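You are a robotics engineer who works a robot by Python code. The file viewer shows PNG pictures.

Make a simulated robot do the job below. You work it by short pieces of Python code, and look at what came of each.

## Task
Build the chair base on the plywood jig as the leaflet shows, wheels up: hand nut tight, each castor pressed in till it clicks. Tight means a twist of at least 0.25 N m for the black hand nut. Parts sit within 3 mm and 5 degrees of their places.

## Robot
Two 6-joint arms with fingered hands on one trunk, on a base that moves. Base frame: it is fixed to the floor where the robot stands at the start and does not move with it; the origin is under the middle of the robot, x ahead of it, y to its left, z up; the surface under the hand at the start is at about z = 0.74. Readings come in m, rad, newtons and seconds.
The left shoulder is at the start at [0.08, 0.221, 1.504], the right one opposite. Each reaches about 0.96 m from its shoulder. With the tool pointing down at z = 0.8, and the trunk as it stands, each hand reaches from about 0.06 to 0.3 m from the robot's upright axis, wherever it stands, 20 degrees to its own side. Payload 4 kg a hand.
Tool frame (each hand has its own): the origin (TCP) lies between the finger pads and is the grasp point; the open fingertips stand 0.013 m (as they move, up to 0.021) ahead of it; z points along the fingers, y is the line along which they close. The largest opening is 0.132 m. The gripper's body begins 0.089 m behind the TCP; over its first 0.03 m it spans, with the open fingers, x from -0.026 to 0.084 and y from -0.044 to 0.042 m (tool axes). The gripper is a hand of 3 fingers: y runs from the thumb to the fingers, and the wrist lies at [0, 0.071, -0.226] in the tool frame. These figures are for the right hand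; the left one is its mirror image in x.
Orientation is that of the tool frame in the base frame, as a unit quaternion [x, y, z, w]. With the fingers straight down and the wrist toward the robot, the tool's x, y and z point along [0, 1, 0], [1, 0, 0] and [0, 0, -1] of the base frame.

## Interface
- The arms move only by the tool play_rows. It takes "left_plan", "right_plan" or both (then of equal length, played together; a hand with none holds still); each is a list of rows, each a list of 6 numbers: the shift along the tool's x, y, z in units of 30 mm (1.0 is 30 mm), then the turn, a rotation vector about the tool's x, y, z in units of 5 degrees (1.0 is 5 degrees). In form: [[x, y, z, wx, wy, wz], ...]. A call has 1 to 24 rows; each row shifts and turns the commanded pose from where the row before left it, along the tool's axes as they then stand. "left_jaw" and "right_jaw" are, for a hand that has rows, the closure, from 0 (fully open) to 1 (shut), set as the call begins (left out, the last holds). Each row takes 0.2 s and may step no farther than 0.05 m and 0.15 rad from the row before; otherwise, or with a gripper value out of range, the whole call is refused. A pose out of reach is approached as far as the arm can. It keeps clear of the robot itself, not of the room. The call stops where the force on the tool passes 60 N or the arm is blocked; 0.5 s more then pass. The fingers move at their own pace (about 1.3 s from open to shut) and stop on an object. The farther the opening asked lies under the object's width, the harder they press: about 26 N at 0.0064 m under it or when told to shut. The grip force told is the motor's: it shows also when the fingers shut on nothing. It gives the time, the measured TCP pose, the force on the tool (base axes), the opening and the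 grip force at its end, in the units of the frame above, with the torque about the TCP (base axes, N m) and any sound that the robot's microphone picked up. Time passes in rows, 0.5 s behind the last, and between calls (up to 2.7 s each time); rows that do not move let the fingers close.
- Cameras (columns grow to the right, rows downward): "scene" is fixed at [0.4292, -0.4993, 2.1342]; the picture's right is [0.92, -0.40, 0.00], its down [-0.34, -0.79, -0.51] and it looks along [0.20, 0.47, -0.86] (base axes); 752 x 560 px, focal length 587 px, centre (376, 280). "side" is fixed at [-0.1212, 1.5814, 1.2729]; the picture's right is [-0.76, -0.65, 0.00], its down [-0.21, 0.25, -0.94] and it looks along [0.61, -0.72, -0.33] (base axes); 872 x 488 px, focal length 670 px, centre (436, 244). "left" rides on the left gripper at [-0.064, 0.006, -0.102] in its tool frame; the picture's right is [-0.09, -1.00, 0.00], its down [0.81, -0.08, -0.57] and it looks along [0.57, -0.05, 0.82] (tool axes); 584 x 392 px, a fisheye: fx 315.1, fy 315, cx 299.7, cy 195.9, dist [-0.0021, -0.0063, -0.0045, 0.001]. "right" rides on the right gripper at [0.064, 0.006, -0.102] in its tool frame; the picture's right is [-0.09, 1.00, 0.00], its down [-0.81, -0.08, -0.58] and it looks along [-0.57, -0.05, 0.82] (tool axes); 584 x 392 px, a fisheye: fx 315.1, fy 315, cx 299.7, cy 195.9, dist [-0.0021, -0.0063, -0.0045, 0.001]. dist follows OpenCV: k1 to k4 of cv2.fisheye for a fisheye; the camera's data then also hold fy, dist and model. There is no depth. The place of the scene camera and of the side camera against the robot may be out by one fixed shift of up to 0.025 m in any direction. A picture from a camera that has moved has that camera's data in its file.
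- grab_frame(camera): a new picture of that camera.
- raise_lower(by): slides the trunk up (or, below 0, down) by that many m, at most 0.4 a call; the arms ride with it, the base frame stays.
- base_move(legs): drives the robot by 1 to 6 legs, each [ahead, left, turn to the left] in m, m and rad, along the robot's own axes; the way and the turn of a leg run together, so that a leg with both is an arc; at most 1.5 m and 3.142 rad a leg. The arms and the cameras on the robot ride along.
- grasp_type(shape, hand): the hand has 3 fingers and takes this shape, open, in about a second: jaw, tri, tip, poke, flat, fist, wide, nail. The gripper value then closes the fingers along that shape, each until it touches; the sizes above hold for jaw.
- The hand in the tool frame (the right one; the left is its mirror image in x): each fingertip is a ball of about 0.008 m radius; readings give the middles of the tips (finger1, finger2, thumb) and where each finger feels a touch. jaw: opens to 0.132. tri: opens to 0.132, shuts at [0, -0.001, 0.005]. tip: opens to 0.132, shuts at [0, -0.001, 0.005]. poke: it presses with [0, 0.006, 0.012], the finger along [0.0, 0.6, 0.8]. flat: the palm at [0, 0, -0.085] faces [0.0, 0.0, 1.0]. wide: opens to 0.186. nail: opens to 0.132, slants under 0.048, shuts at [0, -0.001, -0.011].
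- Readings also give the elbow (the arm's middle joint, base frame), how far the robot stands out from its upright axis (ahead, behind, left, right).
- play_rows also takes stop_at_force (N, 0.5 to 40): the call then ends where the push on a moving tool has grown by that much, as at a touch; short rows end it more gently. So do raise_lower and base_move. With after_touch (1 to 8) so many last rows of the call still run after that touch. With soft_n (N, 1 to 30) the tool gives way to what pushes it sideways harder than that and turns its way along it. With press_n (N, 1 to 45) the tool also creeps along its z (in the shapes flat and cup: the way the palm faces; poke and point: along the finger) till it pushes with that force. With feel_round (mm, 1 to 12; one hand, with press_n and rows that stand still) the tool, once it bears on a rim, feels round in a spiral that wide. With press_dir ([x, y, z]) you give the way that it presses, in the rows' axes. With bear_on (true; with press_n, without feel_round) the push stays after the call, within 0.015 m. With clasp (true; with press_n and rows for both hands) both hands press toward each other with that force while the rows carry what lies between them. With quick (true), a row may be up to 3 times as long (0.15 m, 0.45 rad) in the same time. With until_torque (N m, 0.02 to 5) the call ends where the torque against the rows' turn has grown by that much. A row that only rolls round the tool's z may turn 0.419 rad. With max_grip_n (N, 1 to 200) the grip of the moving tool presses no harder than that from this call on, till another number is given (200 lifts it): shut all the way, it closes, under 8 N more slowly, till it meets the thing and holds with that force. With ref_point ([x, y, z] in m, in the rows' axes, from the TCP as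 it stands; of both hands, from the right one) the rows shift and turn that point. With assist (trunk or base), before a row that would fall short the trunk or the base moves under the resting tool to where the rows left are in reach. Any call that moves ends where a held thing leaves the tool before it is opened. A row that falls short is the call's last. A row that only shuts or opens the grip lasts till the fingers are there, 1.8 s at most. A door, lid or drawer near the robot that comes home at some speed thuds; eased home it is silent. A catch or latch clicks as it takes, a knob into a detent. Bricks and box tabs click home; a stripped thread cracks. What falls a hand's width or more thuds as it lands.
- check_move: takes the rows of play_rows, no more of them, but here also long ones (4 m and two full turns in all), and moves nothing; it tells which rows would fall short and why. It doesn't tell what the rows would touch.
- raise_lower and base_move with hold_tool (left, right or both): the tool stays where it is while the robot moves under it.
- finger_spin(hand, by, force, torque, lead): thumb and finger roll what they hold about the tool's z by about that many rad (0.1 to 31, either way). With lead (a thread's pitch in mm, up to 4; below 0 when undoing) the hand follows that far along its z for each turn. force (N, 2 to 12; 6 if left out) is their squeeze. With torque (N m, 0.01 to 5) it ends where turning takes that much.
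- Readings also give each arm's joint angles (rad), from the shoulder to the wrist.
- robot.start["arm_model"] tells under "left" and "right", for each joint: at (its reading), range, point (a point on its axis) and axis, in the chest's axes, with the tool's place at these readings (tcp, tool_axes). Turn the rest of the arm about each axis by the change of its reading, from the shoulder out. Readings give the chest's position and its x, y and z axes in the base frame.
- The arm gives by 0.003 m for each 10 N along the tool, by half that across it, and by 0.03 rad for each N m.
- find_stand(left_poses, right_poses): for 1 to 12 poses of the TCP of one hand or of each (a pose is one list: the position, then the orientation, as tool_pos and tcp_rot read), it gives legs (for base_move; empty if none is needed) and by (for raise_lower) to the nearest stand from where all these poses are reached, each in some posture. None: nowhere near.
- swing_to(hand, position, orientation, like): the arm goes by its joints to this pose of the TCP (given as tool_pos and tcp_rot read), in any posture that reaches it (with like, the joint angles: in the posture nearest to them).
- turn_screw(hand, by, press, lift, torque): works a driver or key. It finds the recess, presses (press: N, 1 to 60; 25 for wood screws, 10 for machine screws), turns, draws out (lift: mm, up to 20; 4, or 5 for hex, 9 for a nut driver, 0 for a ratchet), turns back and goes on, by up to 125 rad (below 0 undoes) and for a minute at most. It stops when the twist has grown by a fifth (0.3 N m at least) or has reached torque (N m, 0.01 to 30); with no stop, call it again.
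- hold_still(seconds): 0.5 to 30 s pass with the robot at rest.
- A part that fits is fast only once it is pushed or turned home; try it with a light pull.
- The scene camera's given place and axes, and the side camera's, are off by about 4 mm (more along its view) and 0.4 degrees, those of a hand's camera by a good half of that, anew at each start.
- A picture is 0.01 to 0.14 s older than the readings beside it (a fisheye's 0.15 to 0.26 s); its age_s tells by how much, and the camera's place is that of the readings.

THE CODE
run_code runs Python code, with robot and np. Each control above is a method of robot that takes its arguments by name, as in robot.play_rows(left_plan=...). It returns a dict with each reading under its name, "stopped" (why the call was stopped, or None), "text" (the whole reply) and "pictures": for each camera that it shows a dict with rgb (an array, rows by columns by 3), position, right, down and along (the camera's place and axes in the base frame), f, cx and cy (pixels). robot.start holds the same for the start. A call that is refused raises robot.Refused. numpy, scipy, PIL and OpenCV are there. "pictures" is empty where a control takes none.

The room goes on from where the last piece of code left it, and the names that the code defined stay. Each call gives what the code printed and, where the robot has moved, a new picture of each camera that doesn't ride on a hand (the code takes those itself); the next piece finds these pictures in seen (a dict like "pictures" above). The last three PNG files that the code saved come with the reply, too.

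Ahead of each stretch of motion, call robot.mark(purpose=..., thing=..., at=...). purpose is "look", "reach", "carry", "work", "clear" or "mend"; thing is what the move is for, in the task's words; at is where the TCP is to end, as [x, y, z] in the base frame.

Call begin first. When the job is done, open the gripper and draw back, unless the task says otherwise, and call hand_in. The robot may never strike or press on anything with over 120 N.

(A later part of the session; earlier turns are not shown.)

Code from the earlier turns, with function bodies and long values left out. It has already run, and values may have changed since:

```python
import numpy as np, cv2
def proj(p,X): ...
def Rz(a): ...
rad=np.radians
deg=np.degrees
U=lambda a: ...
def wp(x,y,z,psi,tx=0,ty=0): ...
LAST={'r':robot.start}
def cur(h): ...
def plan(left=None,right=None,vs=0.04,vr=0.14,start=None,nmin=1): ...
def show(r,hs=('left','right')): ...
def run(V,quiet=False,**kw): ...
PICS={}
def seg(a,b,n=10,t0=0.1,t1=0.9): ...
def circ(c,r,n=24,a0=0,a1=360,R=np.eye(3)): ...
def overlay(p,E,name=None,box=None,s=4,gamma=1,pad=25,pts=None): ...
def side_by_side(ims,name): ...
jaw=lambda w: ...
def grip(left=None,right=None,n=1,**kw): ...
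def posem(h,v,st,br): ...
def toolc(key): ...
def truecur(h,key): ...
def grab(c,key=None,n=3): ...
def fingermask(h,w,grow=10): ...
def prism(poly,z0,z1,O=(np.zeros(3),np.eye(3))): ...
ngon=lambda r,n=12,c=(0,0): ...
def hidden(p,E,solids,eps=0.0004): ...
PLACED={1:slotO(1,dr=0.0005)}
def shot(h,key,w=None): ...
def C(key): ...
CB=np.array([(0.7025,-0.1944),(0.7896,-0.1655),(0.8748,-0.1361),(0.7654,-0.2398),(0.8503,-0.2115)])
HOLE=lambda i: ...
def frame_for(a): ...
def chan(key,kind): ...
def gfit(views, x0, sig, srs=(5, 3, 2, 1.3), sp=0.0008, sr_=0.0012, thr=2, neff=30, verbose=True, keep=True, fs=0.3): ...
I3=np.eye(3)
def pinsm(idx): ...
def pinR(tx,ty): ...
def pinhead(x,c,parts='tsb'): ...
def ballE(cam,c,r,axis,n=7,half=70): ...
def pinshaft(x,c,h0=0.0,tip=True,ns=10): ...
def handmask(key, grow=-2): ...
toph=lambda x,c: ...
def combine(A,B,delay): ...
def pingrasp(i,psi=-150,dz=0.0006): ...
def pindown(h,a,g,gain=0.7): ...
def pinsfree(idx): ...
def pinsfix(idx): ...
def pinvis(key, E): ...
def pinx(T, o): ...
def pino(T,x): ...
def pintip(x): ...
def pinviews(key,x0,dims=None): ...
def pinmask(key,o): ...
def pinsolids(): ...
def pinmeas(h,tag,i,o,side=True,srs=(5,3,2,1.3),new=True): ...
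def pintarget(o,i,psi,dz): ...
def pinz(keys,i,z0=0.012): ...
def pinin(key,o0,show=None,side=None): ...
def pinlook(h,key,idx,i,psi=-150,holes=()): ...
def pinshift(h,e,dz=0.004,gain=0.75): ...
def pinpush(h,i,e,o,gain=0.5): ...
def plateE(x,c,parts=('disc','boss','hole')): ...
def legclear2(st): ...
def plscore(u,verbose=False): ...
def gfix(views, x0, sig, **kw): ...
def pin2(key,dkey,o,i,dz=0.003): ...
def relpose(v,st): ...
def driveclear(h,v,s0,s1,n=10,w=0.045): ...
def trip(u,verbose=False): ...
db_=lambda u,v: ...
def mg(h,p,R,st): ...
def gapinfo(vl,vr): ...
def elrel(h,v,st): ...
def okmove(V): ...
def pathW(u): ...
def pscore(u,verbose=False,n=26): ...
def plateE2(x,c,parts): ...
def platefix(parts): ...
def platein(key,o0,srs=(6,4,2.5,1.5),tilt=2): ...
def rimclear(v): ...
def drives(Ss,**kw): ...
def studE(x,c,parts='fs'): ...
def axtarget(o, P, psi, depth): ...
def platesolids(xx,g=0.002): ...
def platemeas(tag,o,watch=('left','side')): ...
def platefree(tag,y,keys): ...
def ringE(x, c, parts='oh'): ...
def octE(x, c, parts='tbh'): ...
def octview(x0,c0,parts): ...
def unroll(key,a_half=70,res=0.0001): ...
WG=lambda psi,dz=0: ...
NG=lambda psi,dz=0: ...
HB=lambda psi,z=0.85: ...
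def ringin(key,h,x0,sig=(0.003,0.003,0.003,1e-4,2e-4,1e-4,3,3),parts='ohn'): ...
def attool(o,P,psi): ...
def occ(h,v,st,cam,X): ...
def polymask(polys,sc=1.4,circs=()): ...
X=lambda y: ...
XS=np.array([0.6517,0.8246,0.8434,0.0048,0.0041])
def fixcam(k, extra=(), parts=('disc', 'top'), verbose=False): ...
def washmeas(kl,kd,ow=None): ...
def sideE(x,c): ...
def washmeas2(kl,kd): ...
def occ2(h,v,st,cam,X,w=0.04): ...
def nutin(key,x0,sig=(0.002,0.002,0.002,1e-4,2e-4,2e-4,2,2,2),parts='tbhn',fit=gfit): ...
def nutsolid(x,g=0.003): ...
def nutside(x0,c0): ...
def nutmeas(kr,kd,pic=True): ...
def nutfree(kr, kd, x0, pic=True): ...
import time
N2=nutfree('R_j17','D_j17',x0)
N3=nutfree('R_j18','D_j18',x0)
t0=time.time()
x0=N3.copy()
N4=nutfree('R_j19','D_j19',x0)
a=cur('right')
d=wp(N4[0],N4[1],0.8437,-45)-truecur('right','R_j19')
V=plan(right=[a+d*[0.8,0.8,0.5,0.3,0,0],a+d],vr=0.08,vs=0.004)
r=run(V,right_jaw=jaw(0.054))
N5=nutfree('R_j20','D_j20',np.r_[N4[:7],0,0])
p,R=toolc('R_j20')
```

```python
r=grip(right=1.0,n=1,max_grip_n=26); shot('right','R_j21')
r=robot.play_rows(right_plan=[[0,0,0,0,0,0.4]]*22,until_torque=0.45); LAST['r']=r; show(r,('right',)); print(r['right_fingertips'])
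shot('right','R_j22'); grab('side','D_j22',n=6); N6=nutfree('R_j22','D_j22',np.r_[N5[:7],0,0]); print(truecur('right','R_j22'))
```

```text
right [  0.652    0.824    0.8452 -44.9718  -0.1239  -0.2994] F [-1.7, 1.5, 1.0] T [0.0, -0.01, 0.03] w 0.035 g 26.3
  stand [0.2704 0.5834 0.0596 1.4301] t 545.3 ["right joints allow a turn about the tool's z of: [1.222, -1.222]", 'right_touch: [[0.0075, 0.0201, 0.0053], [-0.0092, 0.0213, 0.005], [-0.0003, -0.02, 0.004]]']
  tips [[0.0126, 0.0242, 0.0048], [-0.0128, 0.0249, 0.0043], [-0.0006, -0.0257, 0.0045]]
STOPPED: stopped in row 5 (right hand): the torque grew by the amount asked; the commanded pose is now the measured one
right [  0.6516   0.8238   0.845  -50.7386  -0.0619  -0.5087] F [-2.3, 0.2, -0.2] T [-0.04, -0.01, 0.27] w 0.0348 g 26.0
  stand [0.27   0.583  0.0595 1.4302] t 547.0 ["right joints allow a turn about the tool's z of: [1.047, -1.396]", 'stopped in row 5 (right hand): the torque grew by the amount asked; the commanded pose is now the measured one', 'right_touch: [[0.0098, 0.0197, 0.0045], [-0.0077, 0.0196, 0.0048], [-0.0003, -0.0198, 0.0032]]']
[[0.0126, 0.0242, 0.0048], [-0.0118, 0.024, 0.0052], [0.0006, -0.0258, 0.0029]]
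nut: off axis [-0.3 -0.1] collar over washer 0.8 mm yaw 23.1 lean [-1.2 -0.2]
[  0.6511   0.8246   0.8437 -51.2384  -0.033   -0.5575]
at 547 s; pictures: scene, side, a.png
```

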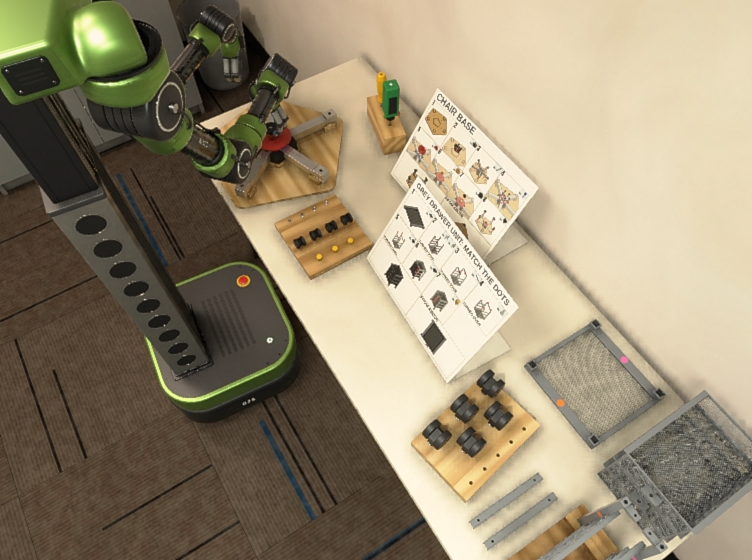

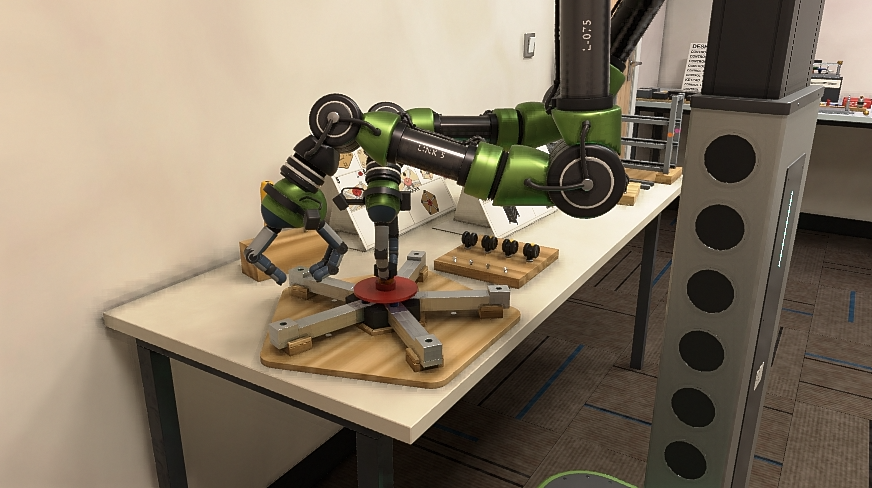

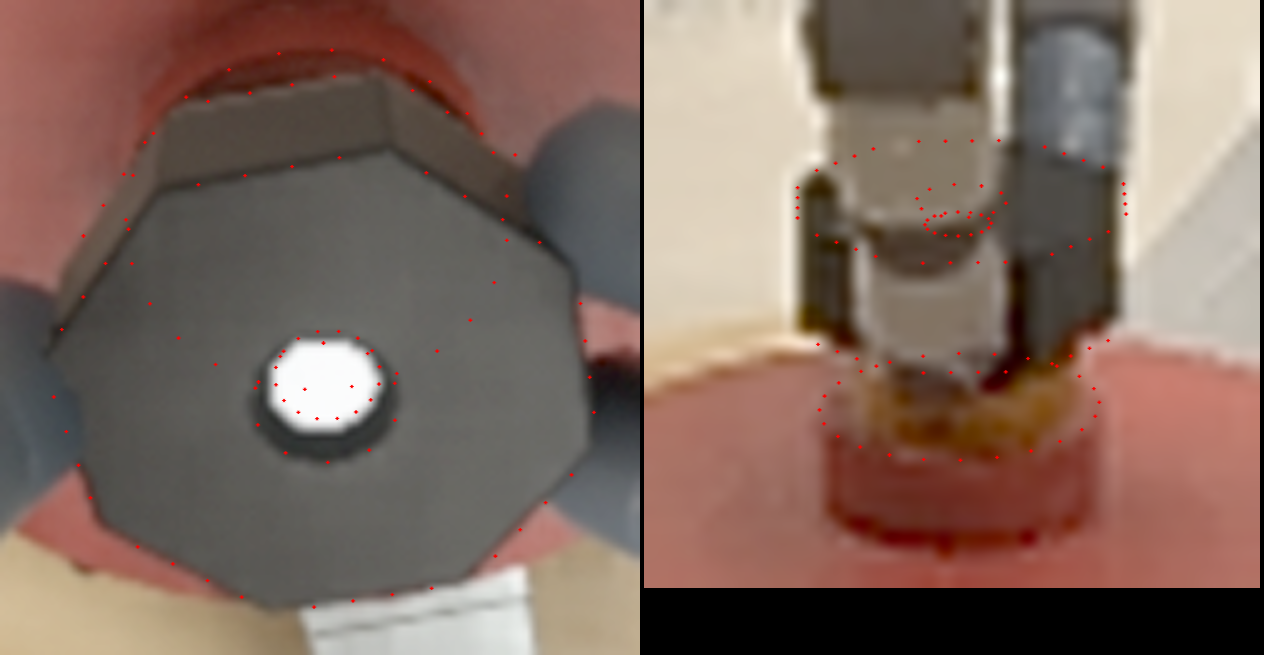

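```python
print([k for k in PICS if k in ('R0','R_e3','R_g5','L_e3','L_e9','L_g8','L_i7','S_e0')]); print(CB)
CBa=np.array([[*c[:2],0.80] for c in CB]); ims=[]
for k in ('R0','R_e3','R_g5','L_e3','L_e9','L_g8','L_i7'):
    p=C(k); uv=proj(p,CBa); print(k,p['position'].round(3),uv.round(0).tolist())
def crop(k,s,pad=45,gamma=0.55):
    p=C(k); uv=proj(p,CBa); H,W=p['rgb'].shape[:2]; box=(max(0,int(uv[:,0].min()-pad)),max(0,int(uv[:,1].min()-pad)),min(W,int(uv[:,0].max()+pad)),min(H,int(uv[:,1].max()+pad)))
    return overlay(p,None,None,box=box,s=s,gamma=gamma)
side_by_side([crop('R0',3),crop('R_e3',3)],'/tmp/a.png'); side_by_side([crop('R_g5',3),crop('L_e3',3)],'/tmp/b.png'); side_by_side([crop('L_e9',3),crop('L_g8',3),crop('L_i7',3)],'/tmp/c.png')
```

```text
['R0', 'S_e0', 'L_e3', 'R_e3', 'L_e9', 'R_g5', 'L_g8', 'L_i7']
[[ 0.7025 -0.1944]
 [ 0.7896 -0.1655]
 [ 0.8748 -0.1361]
 [ 0.7654 -0.2398]
 [ 0.8503 -0.2115]]
R0 [ 0.658 -0.131  1.056] [[362.0, 77.0], [459.0, 45.0], [535.0, 25.0], [429.0, 124.0], [508.0, 97.0]]
R_e3 [ 0.769 -0.368  0.977] [[281.0, 256.0], [172.0, 244.0], [85.0, 231.0], [224.0, 186.0], [111.0, 175.0]]
R_g5 [ 0.801 -0.352  0.98 ] [[331.0, 256.0], [219.0, 246.0], [122.0, 235.0], [280.0, 186.0], [157.0, 176.0]]
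L_e3 [0.677 0.057 0.991] [[211.0, 282.0], [304.0, 292.0], [390.0, 295.0], [255.0, 321.0], [333.0, 326.0]]
L_e9 [ 0.872 -0.205  0.911] [[28.0, -138.0], [186.0, -171.0], [430.0, -114.0], [43.0, -35.0], [236.0, -16.0]]
L_g8 [ 0.834 -0.211  0.91 ] [[64.0, -134.0], [271.0, -151.0], [509.0, -57.0], [104.0, -10.0], [341.0, 34.0]]
L_i7 [ 0.789 -0.224  0.91 ] [[144.0, -143.0], [398.0, -113.0], [577.0, 0.0], [217.0, 10.0], [454.0, 80.0]]
at 547 s; pictures: a.png, b.png
```

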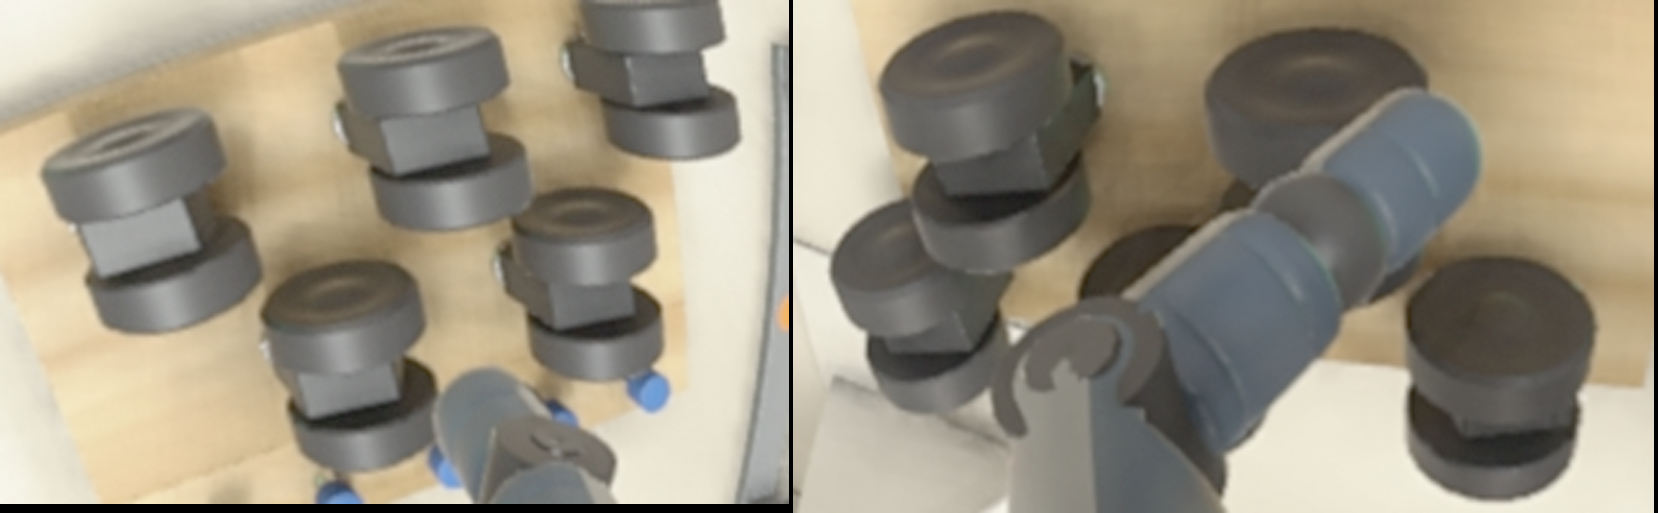

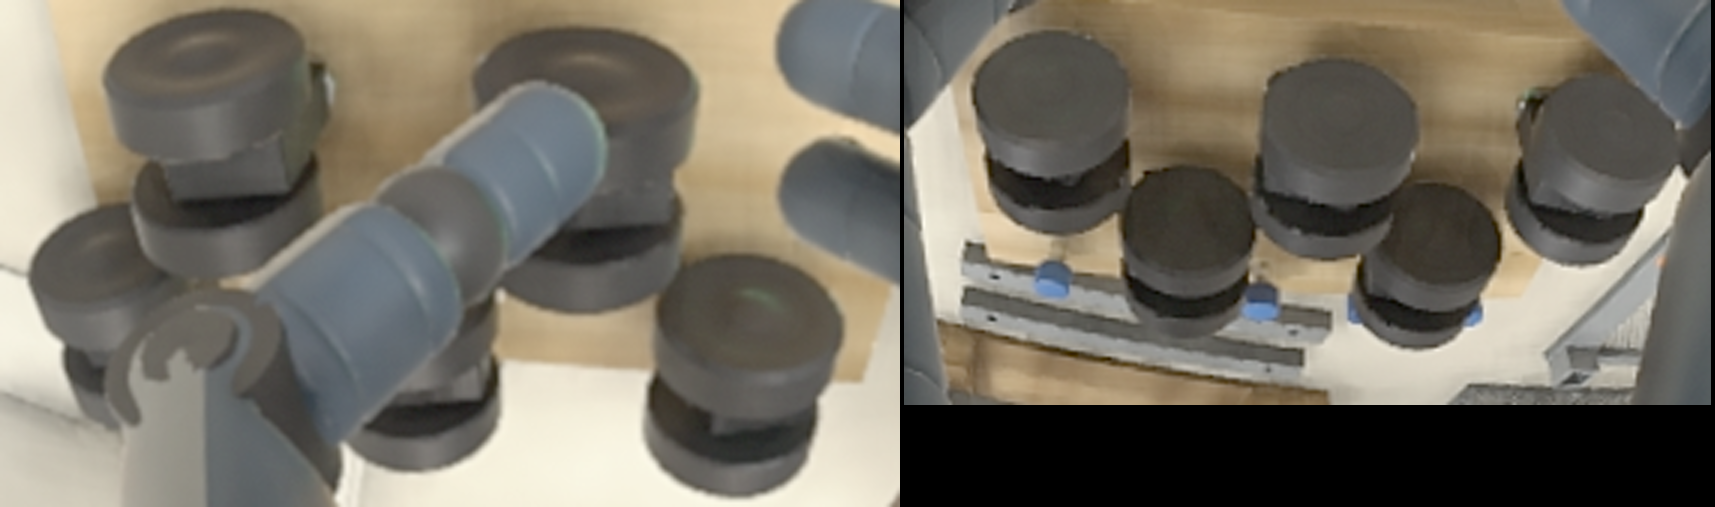

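```python
print([k for k in PICS])
side_by_side([overlay(C('L_i7'),None,None,box=(100,0,584,200),s=3,gamma=0.55)],'/tmp/a.png')
side_by_side([overlay(C('L_g8'),None,None,box=(50,0,584,200),s=3,gamma=0.55)],'/tmp/b.png')
side_by_side([overlay(C('R0'),None,None,box=(410,0,570,150),s=6,gamma=0.6),overlay(C('R_e3'),None,None,box=(50,120,170,230),s=6,gamma=0.55)],'/tmp/c.png')
```

```text
['L0', 'R0', 'Sa', 'Da', 'La', 'Ra', 'Lb', 'Rb', 'Lc', 'Rc', 'S0', 'D0', 'Ld', 'Rd', 'Le', 'Re', 'Lf', 'Rf', 'Lg', 'Rg', 'Sg', 'Dg', 'Lh', 'Rh', 'Dh', 'Sh', 'Lh2', 'Ri', 'Di', 'Li', 'Li2', 'Rj', 'Dj', 'Lg2', 'Lk', 'Rk', 'Dk', 'Sk', 'Lk2', 'Ll', 'Rl', 'Rm', 'Ll2', 'Ln', 'Lo', 'Lp', 'Lp_', 'Lq', 'Lq_', 'Dq', 'Lr', 'Rr', 'Dr', 'L_s', 'R_s', 'D_s', 'L_t', 'R_t', 'D_t', 'L_u', 'R_u', 'D_u', 'L_v', 'R_v', 'D_v', 'L_w', 'R_w', 'D_w', 'L_x', 'R_x', 'D_x', 'L_y', 'R_y', 'D_y', 'L_z', 'R_z', 'D_z', 'S_z', 'R_a1', 'L_a1', 'R_a2', 'R_a3', 'L_a3', 'D_a3', 'L_a4', 'R_a4', 'D_a4', 'L_a5', 'R_a5', 'D_a5', 'R_a6', 'D_a6', 'L_a7', 'R_a7', 'D_a7', 'L_a8', 'R_a8', 'D_a8', 'L_a9', 'R_a9', 'D_a9', 'L_b1', 'R_b1', 'D_b1', 'L_b2', 'L_b3', 'L_b4', 'R_b4', 'D_b4', 'S_b4', 'R_c0', 'L_c0', 'R_c1', 'L_c1', 'R_c2', 'L_c2', 'R_c3', 'L_c3', 'R_c4', 'D_c4', 'R_c5', 'D_c5', 'R_c6', 'D_c6', 'L_d0', 'L_d1', 'R_d1', 'D_d1', 'L_d2', 'R_d2', 'D_d2', 'L_d3', 'R_d3', 'D_d3', 'L_d4', 'R_d4', 'D_d4', 'L_d5', 'R_d5', 'D_d5', 'S_e0', 'D_e0', 'L_e1', 'R_e1', 'D_e1', 'L_e2', 'R_e2', 'D_e2', 'S_e2', 'L_e3', 'R_e3', 'S_e3', 'R_e4', 'R_e5', 'R_e6', 'R_e7', 'R_e8', 'L_e8', 'D_e8', 'L_e9', 'L_f0', 'L_f1', 'L_f2', 'L_f3', 'L_f4', 'L_f5', 'L_f6', 'R_f6', 'D_f6', 'L_f7', 'L_f8', 'D_f8', 'L_f9', 'D_f9', 'R_g0', 'R_g1', 'R_g2', 'R_g3', 'R_g4', 'D_g4', 'R_g5', 'R_g6', 'R_g7', 'R_g8', 'L_g8', 'L_g9', 'L_h0', 'L_h1', 'L_h2', 'L_h3', 'L_h4', 'L_h5',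 'L_h6', 'L_h7', 'L_h8', 'L_h9', 'D_h9', 'S_h9', 'R_i0', 'R_i1', 'R_i2', 'D_i2', 'R_i4', 'D_i4', 'R_i5', 'D_i5', 'S_i5', 'D_i6', 'L_i6', 'L_i7', 'L_i8', 'L_i9', 'L_j0', 'R_j0', 'R_j1', 'D_j1', 'R_j2', 'D_j2', 'R_j3', 'R_j4', 'R_j5', 'L_j5', 'R_j6', 'L_j6', 'L_j7', 'D_j7', 'L_j8', 'L_j9', 'D_j9', 'R_k0', 'L_k0', 'D_k0', 'R_k1', 'L_k1', 'D_k1', 'R_k2', 'L_k2', 'D_k2', 'S_j0', 'C_j0', 'L_j1', 'S_j1', 'C_j1', 'L_j2', 'S_j2', 'L_j3', 'L_j4', 'D_j6', 'D_j8', 'R_j10', 'L_j10', 'R_j11', 'L_j11', 'D_j11', 'R_j12', 'R_j13', 'D_j13', 'C_j13', 'R_j14', 'D_j14', 'R_j15', 'D_j15', 'R_j16', 'D_j16', 'R_j17', 'D_j17', 'R_j18', 'D_j18', 'R_j19', 'D_j19', 'R_j20', 'D_j20', 'R_j21', 'R_j22', 'D_j22']
at 547 s; pictures: a.png, b.png, c.png
```

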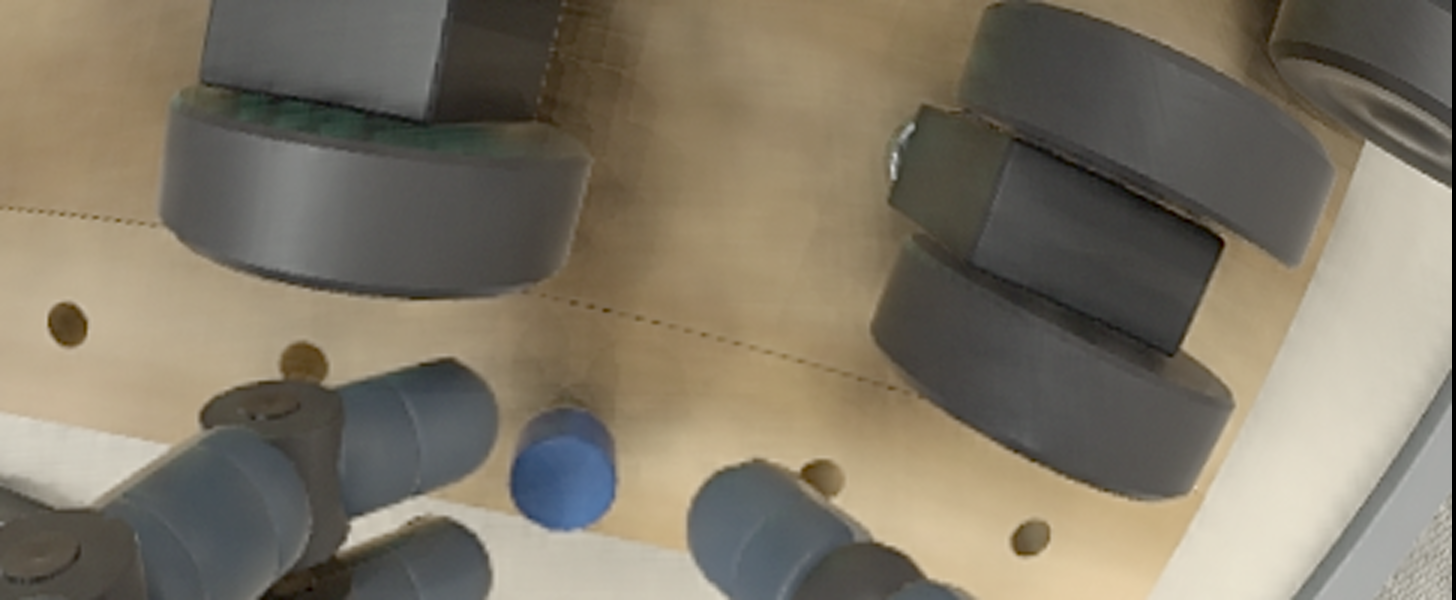

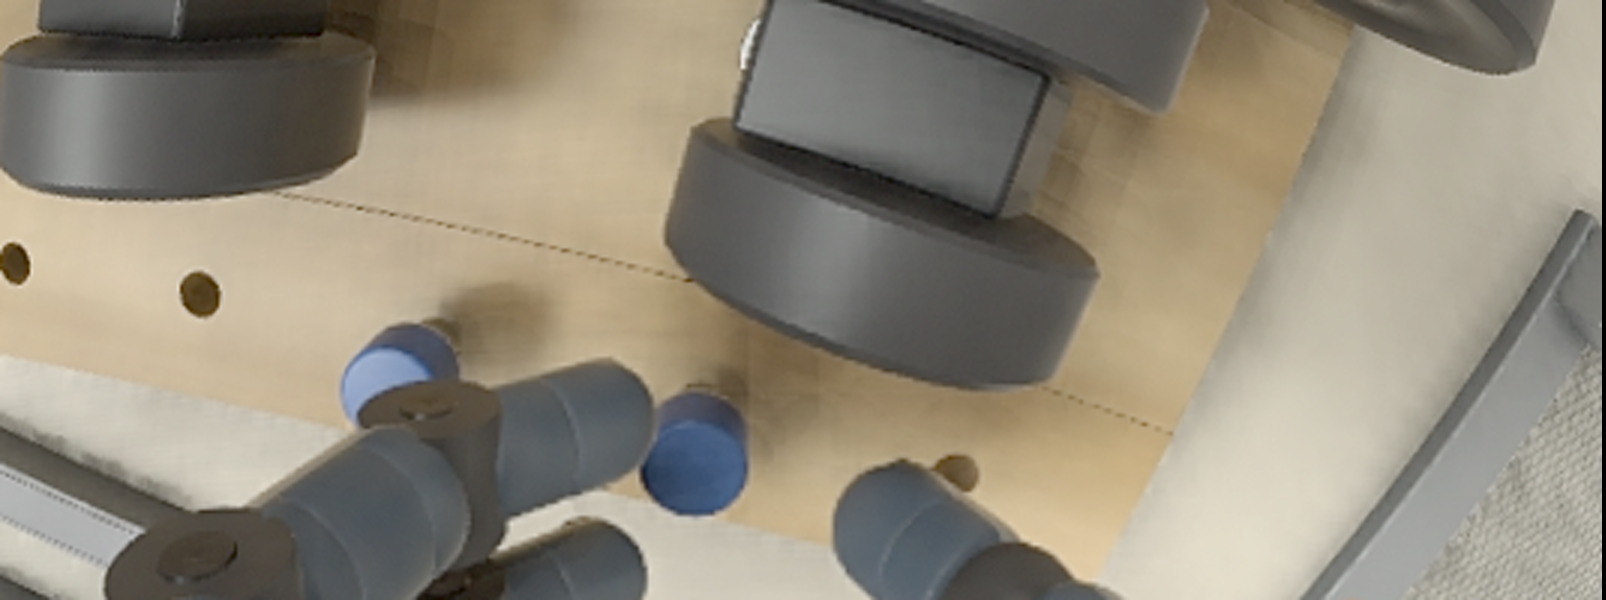

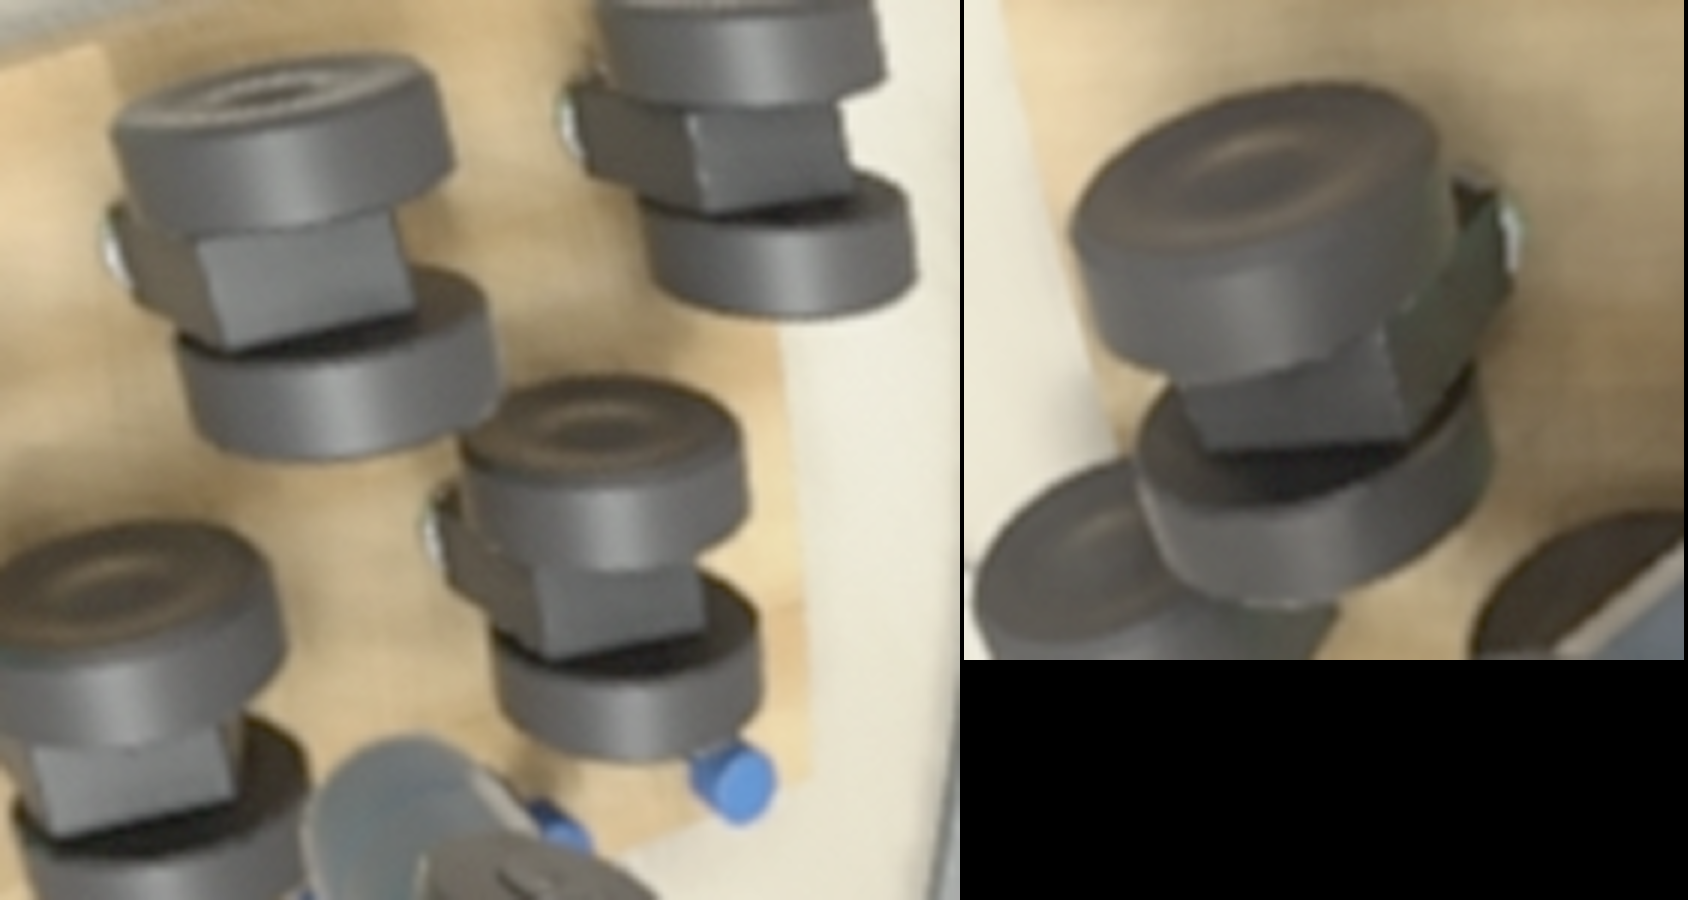

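```python
# shape: body length, half width, height; wheel u, wheel z (below body top), radius, inner y, outer y; stem u, collar radius, collar height
CSH=np.array([0.034,0.009,0.038,0.005,0.009,0.025,0.0095,0.025,-0.009,0.010,0.003])
def casO(y):
    R=(pinR(*y[4:6]) if len(y)>4 else I3)@Rz(rad(y[3])); return np.r_[y[:3]],R
def casS(y,s,g=0.0):
    O=casO(y); B=prism([[-s[0]/2-g,-s[1]-g],[s[0]/2+g,-s[1]-g],[s[0]/2+g,s[1]+g],[-s[0]/2-g,s[1]+g]],-s[2]-g,g,O)
    Rw=O[1]@np.array([[1,0,0],[0,0,-1],[0,1,0]]); c=O[0]+O[1]@[s[3],0,-s[4]]
    return [B,prism(ngon(s[5]+g,28),s[6]-g,s[7]+g,(c,Rw)),prism(ngon(s[5]+g,28),-s[7]-g,-s[6]+g,(c,Rw))]
def casE(y,s,c,c0=None,parts='bwc'):
    p,R=casO(y); E=[]; L,W,H=s[0]/2,s[1],s[2]; T=lambda v:p+R@np.array(v)
    if 'b' in parts:
        for sx in (-1,1):
            E+=[seg(T([sx*L,-W,0]),T([sx*L,W,0]),5,0.15,0.85),seg(T([-L,sx*W,0]),T([L,sx*W,0]),7),seg(T([sx*L,-W,-H]),T([sx*L,W,-H]),4,0.05,0.95)]
            for sy in (-1,1): E.append(seg(T([sx*L,sy*W,0]),T([sx*L,sy*W,-H]),7))
    if 'w' in parts:
        Rw=R@np.array([[1,0,0],[0,0,-1],[0,1,0]]); cw=T([s[3],0,-s[4]]); cc=Rw.T@(np.array(c)-cw); a=deg(np.arctan2(cc[1],cc[0])); w=deg(np.arccos(min(s[5]/np.hypot(*cc[:2]),1)))
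        for sy in (-1,1):
            for t in (s[6],s[7]): E.append(circ(cw+Rw[:,2]*sy*t,s[5]-0.0003,30,a,a+360,Rw))
            for sg in (-1,1):
                o=Rw@np.r_[s[5]*U(a+sg*w),0]; E.append(seg(cw+o+Rw[:,2]*sy*s[6],cw+o+Rw[:,2]*sy*s[7],4,0.2,0.8))
    if 'c' in parts: E.append(circ(T([s[8],0,-H-s[10]/2]),s[9],7,145,215,R))
    return np.vstack(E)
CY=np.array([[*c,0.809,19.] for c in CB])
KS=['R0','R_e3','R_g5','L_e3','L_e9','L_g8','L_i7']
def casshow(k,Y,s,sc=3,others=True,pad=10,gamma=0.55):
    p=C(k); S=sum([casS(y,s,-0.0007) for y in Y],[]); E=np.vstack([casE(y,s,p['position']) for y in Y]); E=E[~hidden(p,E,S)]; uv=proj(p,E[:,:3]); H,W=p['rgb'].shape[:2]
    E=E[(uv[:,0]>0)&(uv[:,0]<W-1)&(uv[:,1]>0)&(uv[:,1]<H-1)]
    return overlay(p,E,None,s=sc,pad=pad,gamma=gamma)
side_by_side([casshow('R0',CY,CSH),casshow('R_e3',CY,CSH)],'/tmp/a.png'); side_by_side([casshow('L_i7',CY,CSH)],'/tmp/b.png')
```

```text
at 547 s; pictures: a.png, b.png
```

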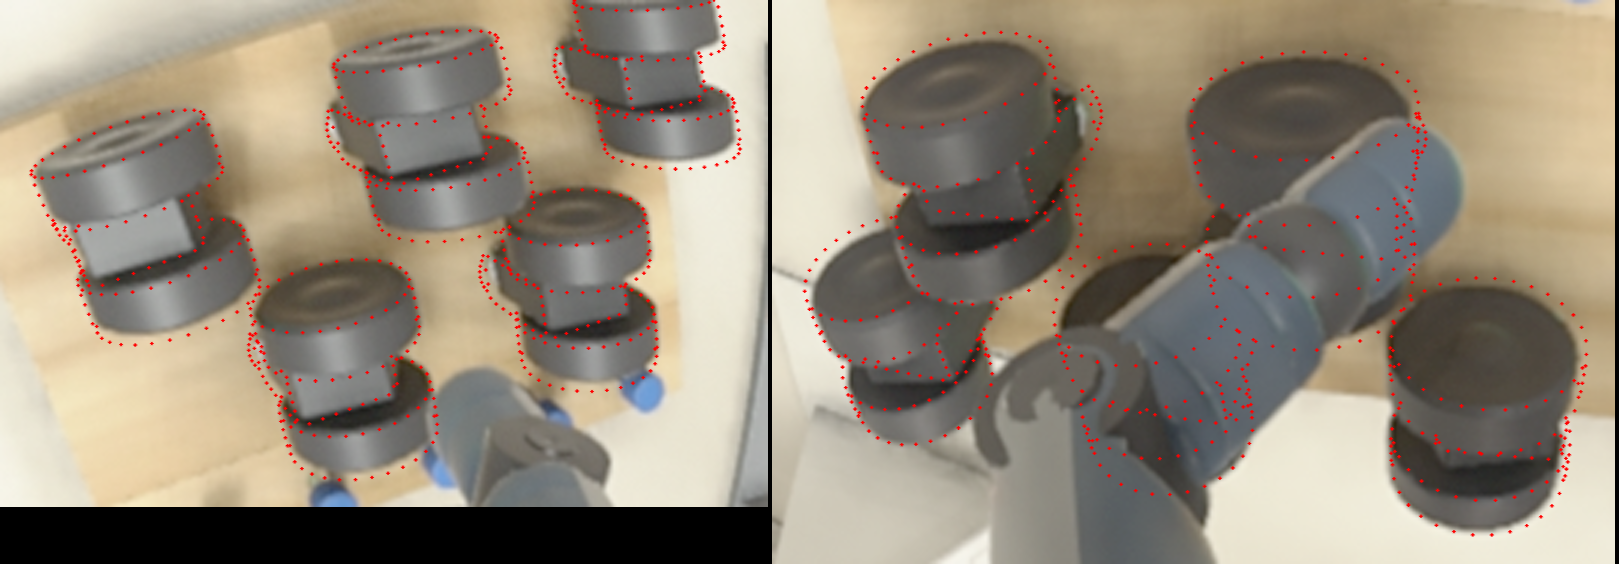

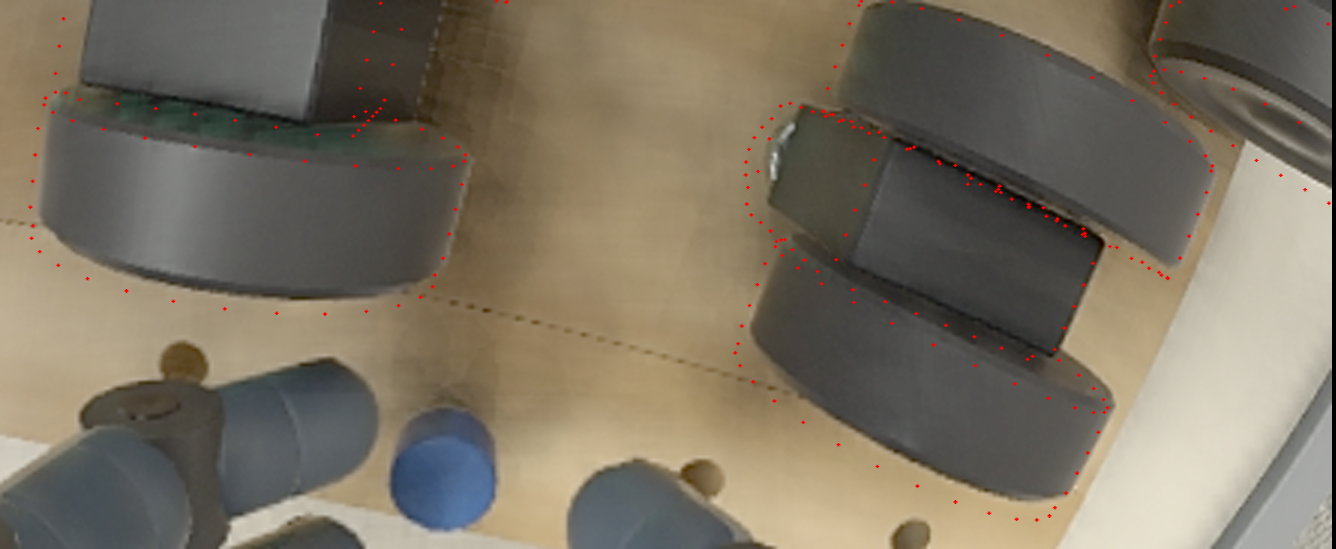

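```python
def unp(x): return np.array([[x[12+3*i],x[13+3*i],x[11],x[14+3*i]] for i in range(5)]),x[:11]
mE=lambda x,c:np.vstack([casE(y,unp(x)[1],c) for y in unp(x)[0]]); mS=lambda x:sum([casS(y,unp(x)[1],-0.0005) for y in unp(x)[0]],[])
s0_=np.array([0.031,0.009,0.038,0.0045,0.009,0.024,0.0095,0.0235,-0.008,0.009,0.003])
x0=np.r_[s0_,0.809,np.ravel([[c[0]+0.001,c[1]+0.0005,19.] for c in CB])]
sig=np.r_[[0.003]*11,0.003,[0.003,0.003,3]*5]
if PICS['R0'].get('mask') is None: PICS['R0']['mask']=fingermask('right',0.132)
t0=time.time(); xc=gfit([(k,'dark',mE,mS) for k in KS],x0,sig,srs=(5,3,2,1.3),neff=120,sp=0.0015,sr_=0.002); print(time.time()-t0)
CY,CSH=unp(xc); print(CY,CSH)
side_by_side([casshow('R0',CY,CSH),casshow('R_e3',CY,CSH)],'/tmp/a.png'); side_by_side([casshow('L_i7',CY,CSH)],'/tmp/b.png'); side_by_side([casshow('L_e3',CY,CSH),casshow('R_g5',CY,CSH)],'/tmp/c.png')
```

```text
gfit [0.0331, 0.0084, 0.0344, 0.0044, 0.0085, 0.0244, 0.0092, 0.0243, -0.0037, 0.0131, 0.0019, 0.8082, 0.7031, -0.1927, 19.015, 0.7886, -0.1638, 18.9657, 0.8737, -0.1347, 20.2577, 0.7669, -0.2387, 19.1006, 0.8516, -0.2095, 19.1371] 
  sd [0.0001, 0.0, 0.0003, 0.0, 0.0001, 0.0001, 0.0, 0.0001, 0.001, 0.001, 0.0008, 0.0008, 0.0006, 0.0005, 0.1469, 0.0005, 0.0005, 0.1969, 0.0006, 0.0006, 0.1424, 0.0005, 0.0005, 0.0848, 0.0006, 0.0005, 0.0673] {'R0': [1.0, 0.3, -0.2], 'R_e3': [-0.9, -0.8, 0.5], 'R_g5': [0.5, -2.1, 0.2], 'L_e3': [0.6, -1.4, 0.1], 'L_e9': [-0.7, 1.3, -0.9], 'L_g8': [-0.3, 0.2, -1.1], 'L_i7': [0.8, 1.2, 1.5]} [('R0', 577, 0.42), ('R_e3', 302, 0.45), ('R_g5', 351, 0.42), ('L_e3', 484, 0.41), ('L_e9', 61, 0.31), ('L_g8', 171, 0.35), ('L_i7', 207, 0.43)]
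369.9227397441864
[[ 0.7031 -0.1927  0.8082 19.015 ]
 [ 0.7886 -0.1638  0.8082 18.9657]
 [ 0.8737 -0.1347  0.8082 20.2577]
 [ 0.7669 -0.2387  0.8082 19.1006]
 [ 0.8516 -0.2095  0.8082 19.1371]] [ 0.0331  0.0084  0.0344  0.0044  0.0085  0.0244  0.0092  0.0243 -0.0037  0.0131  0.0019]
at 547 s; pictures: a.png, b.png, c.png
```

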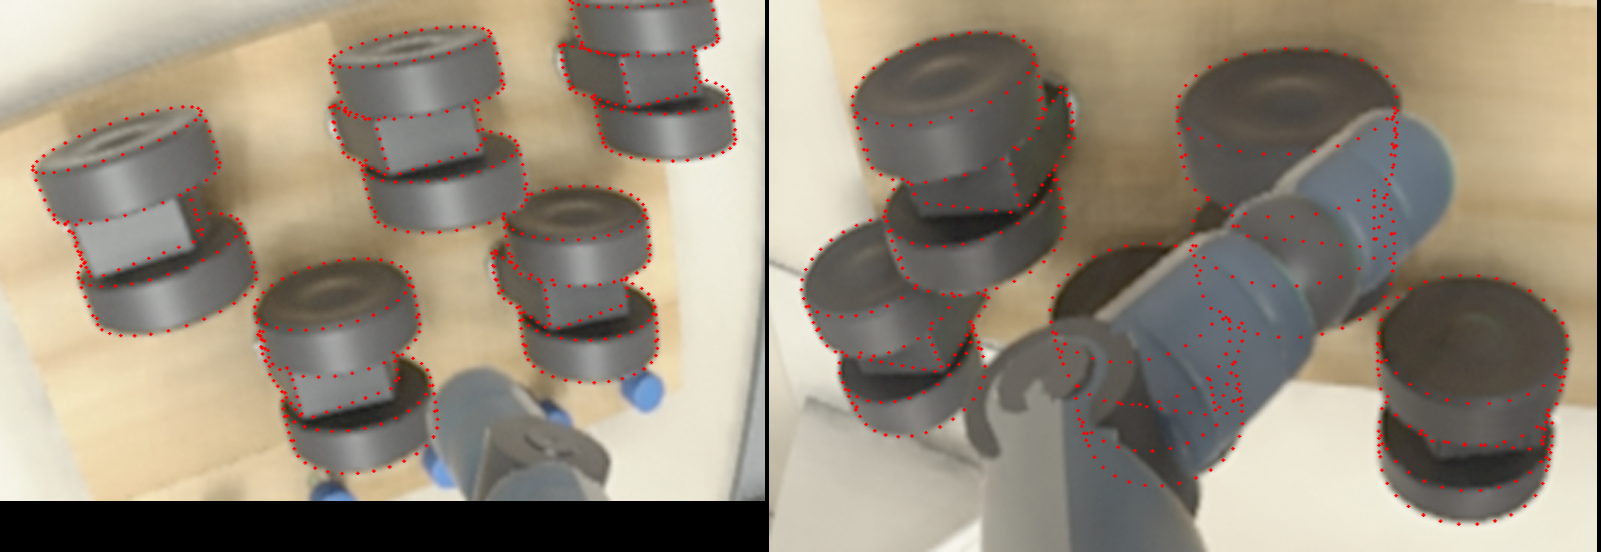

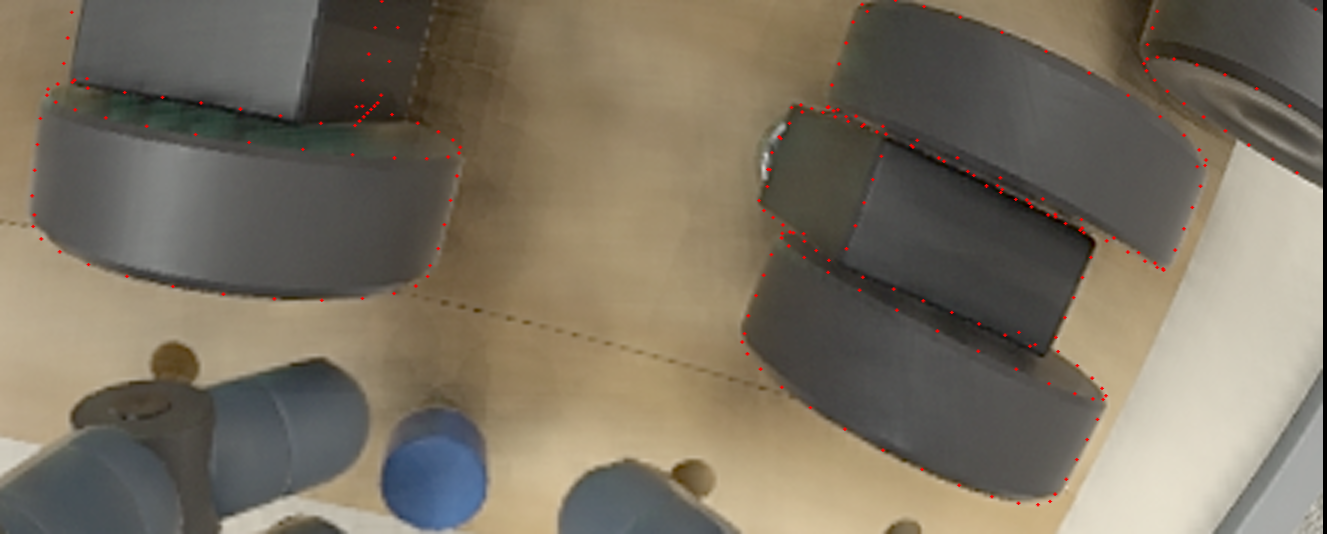

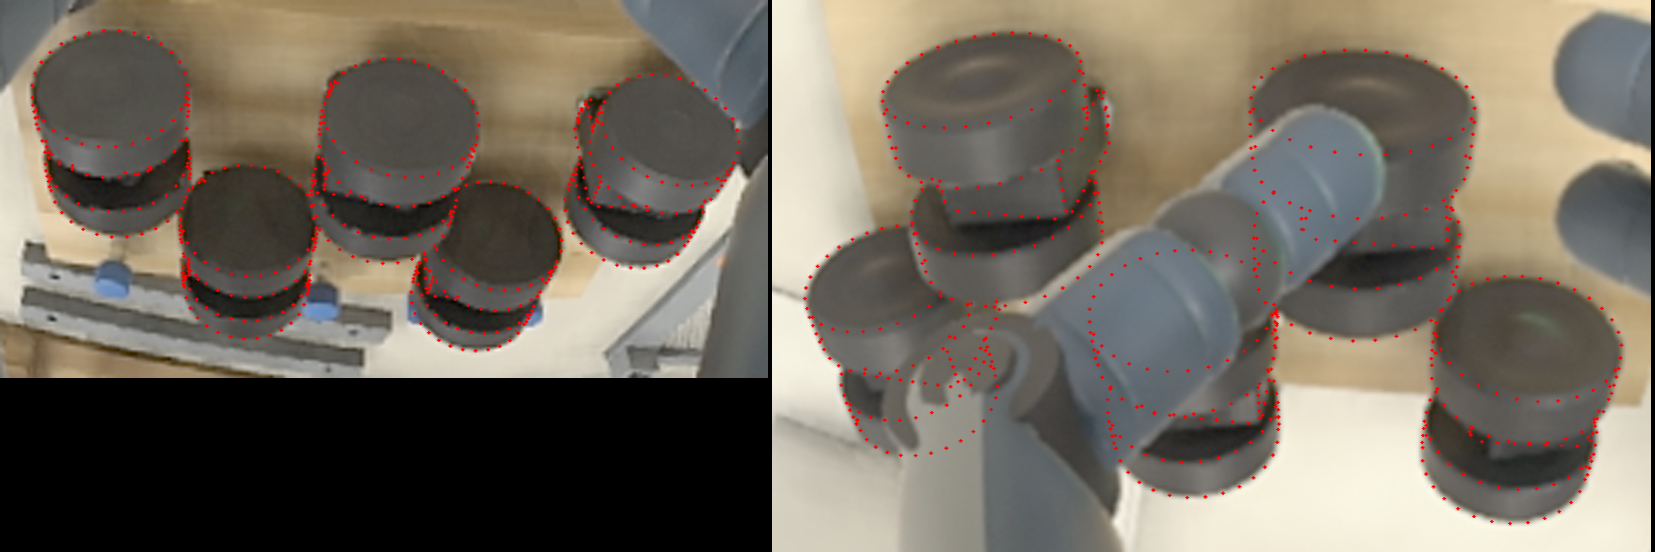

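```python
CSH[8:]=[-0.008,0.009,0.004]
print(PLACED[0]); SOCK=np.array([PLACED[i][0]+PLACED[i][1]@[0.157,0,0] for i in range(5)]); TH=np.array([deg(np.arctan2(PLACED[i][1][1,0],PLACED[i][1][0,0]))%360 for i in range(5)]); print(SOCK,TH)
UO=-0.001
PK=lambda j,psi,dz=0:wp(*(CY[j,:2]+UO*U(CY[j,3])),0.8077+dz,psi)
PL=lambda i,psi,dz=0:wp(*(SOCK[i,:2]+(UO-CSH[8])*U(TH[i])),0.8387+dz,psi)
def okel(h,v,st):
    e,q=elrel(h,v,st); sg=1 if h=='left' else -1
    return e,q
def smap(G,ys,hds,es=(0.20,0.25,0.30,0.35,0.40),zs=(1.43,),n=8):
    res=[]
    for e in es:
      for y in ys:
        x=(0.553-e-0.154*y)/0.988
        for hd in hds:
          if legclear2(np.array([x,y,hd]))<0.03: continue
          for z in zs:
            st=np.array((x,y,hd,z)); ms=[]
            for h,v,br in G:
                m=posem(h,v,st,br)
                if m>0:
                    el=elrel(h,v,st)[0]; sg=1 if h=='left' else -1
                    if el[0]<0.12 and sg*el[1]<0.19: m=min(m,0.01)
                ms.append(m)
                if m<0: break
            res.append((min(ms),e,st,np.array(ms)))
    res.sort(key=lambda t:-t[0])
    for t in res[:n]: print('  ',round(t[0],2),t[1],t[2].round(3),t[3].round(2))
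    return res
hds=np.arange(-0.8,0.81,0.2)
print('tray: left 3,4 and right 0,1,2'); rs=smap([('left',PK(3,-71),-1),('left',PK(4,-71),-1),('left',PK(3,-71,0.06),-1),('right',PK(0,109),1),('right',PK(2,109),1)],np.arange(-0.6,0.1,0.05),hds)
print('tray: left only'); rs=smap([('left',PK(3,-71),-1),('left',PK(4,-71),-1),('left',PK(3,-71,0.06),-1)],np.arange(-0.6,0.1,0.05),hds)
```

```text
(array([0.6929, 0.8315, 0.7906]), array([[ 0.9885, -0.151 , -0.0001],
       [ 0.151 ,  0.9885, -0.0001],
       [ 0.0001,  0.    ,  1.    ]]))
[[0.8481 0.8552 0.7906]
 [0.683  1.022  0.7905]
 [0.4728 0.9146 0.7904]
 [0.5113 0.6834 0.7906]
 [0.7414 0.6454 0.7903]] [  8.6864  80.8559 153.3373 225.3159 296.6622]
tray: left 3,4 and right 0,1,2
   -0.0 0.2 [ 0.42 -0.4  -0.4   1.43] [-0.]
   -0.0 0.3 [ 0.311 -0.35   0.2    1.43 ] [-0.]
   -0.0 0.3 [ 0.334 -0.5    0.2    1.43 ] [ 0.13  0.24 -0.  ]
   -0.01 0.3 [ 0.318 -0.4   -0.     1.43 ] [-0.01]
   -0.01 0.3 [ 0.334 -0.5   -0.     1.43 ] [ 0.13  0.21 -0.01]
   -0.01 0.25 [ 0.361 -0.35   0.4    1.43 ] [-0.01]
   -0.01 0.2 [ 0.396 -0.25   0.6    1.43 ] [-0.01]
   -0.01 0.3 [ 0.303 -0.3    0.2    1.43 ] [-0.01]
tray: left only
   0.42 0.35 [ 0.299 -0.6   -0.8    1.43 ] [0.45 0.51 0.42]
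   0.38 0.4 [ 0.248 -0.6   -0.8    1.43 ] [0.52 0.54 0.38]
   0.34 0.35 [ 0.299 -0.6   -0.6    1.43 ] [0.47 0.48 0.34]
   0.34 0.35 [ 0.291 -0.55  -0.8    1.43 ] [0.47 0.46 0.34]
   0.31 0.4 [ 0.248 -0.6   -0.6    1.43 ] [0.44 0.48 0.31]
   0.3 0.4 [ 0.241 -0.55  -0.8    1.43 ] [0.43 0.46 0.3 ]
   0.3 0.3 [ 0.35 -0.6  -0.4   1.43] [0.43 0.43 0.3 ]
   0.26 0.35 [ 0.299 -0.6   -0.4    1.43 ] [0.39 0.42 0.26]
at 547 s; pictures: none, as the robot has not moved
```

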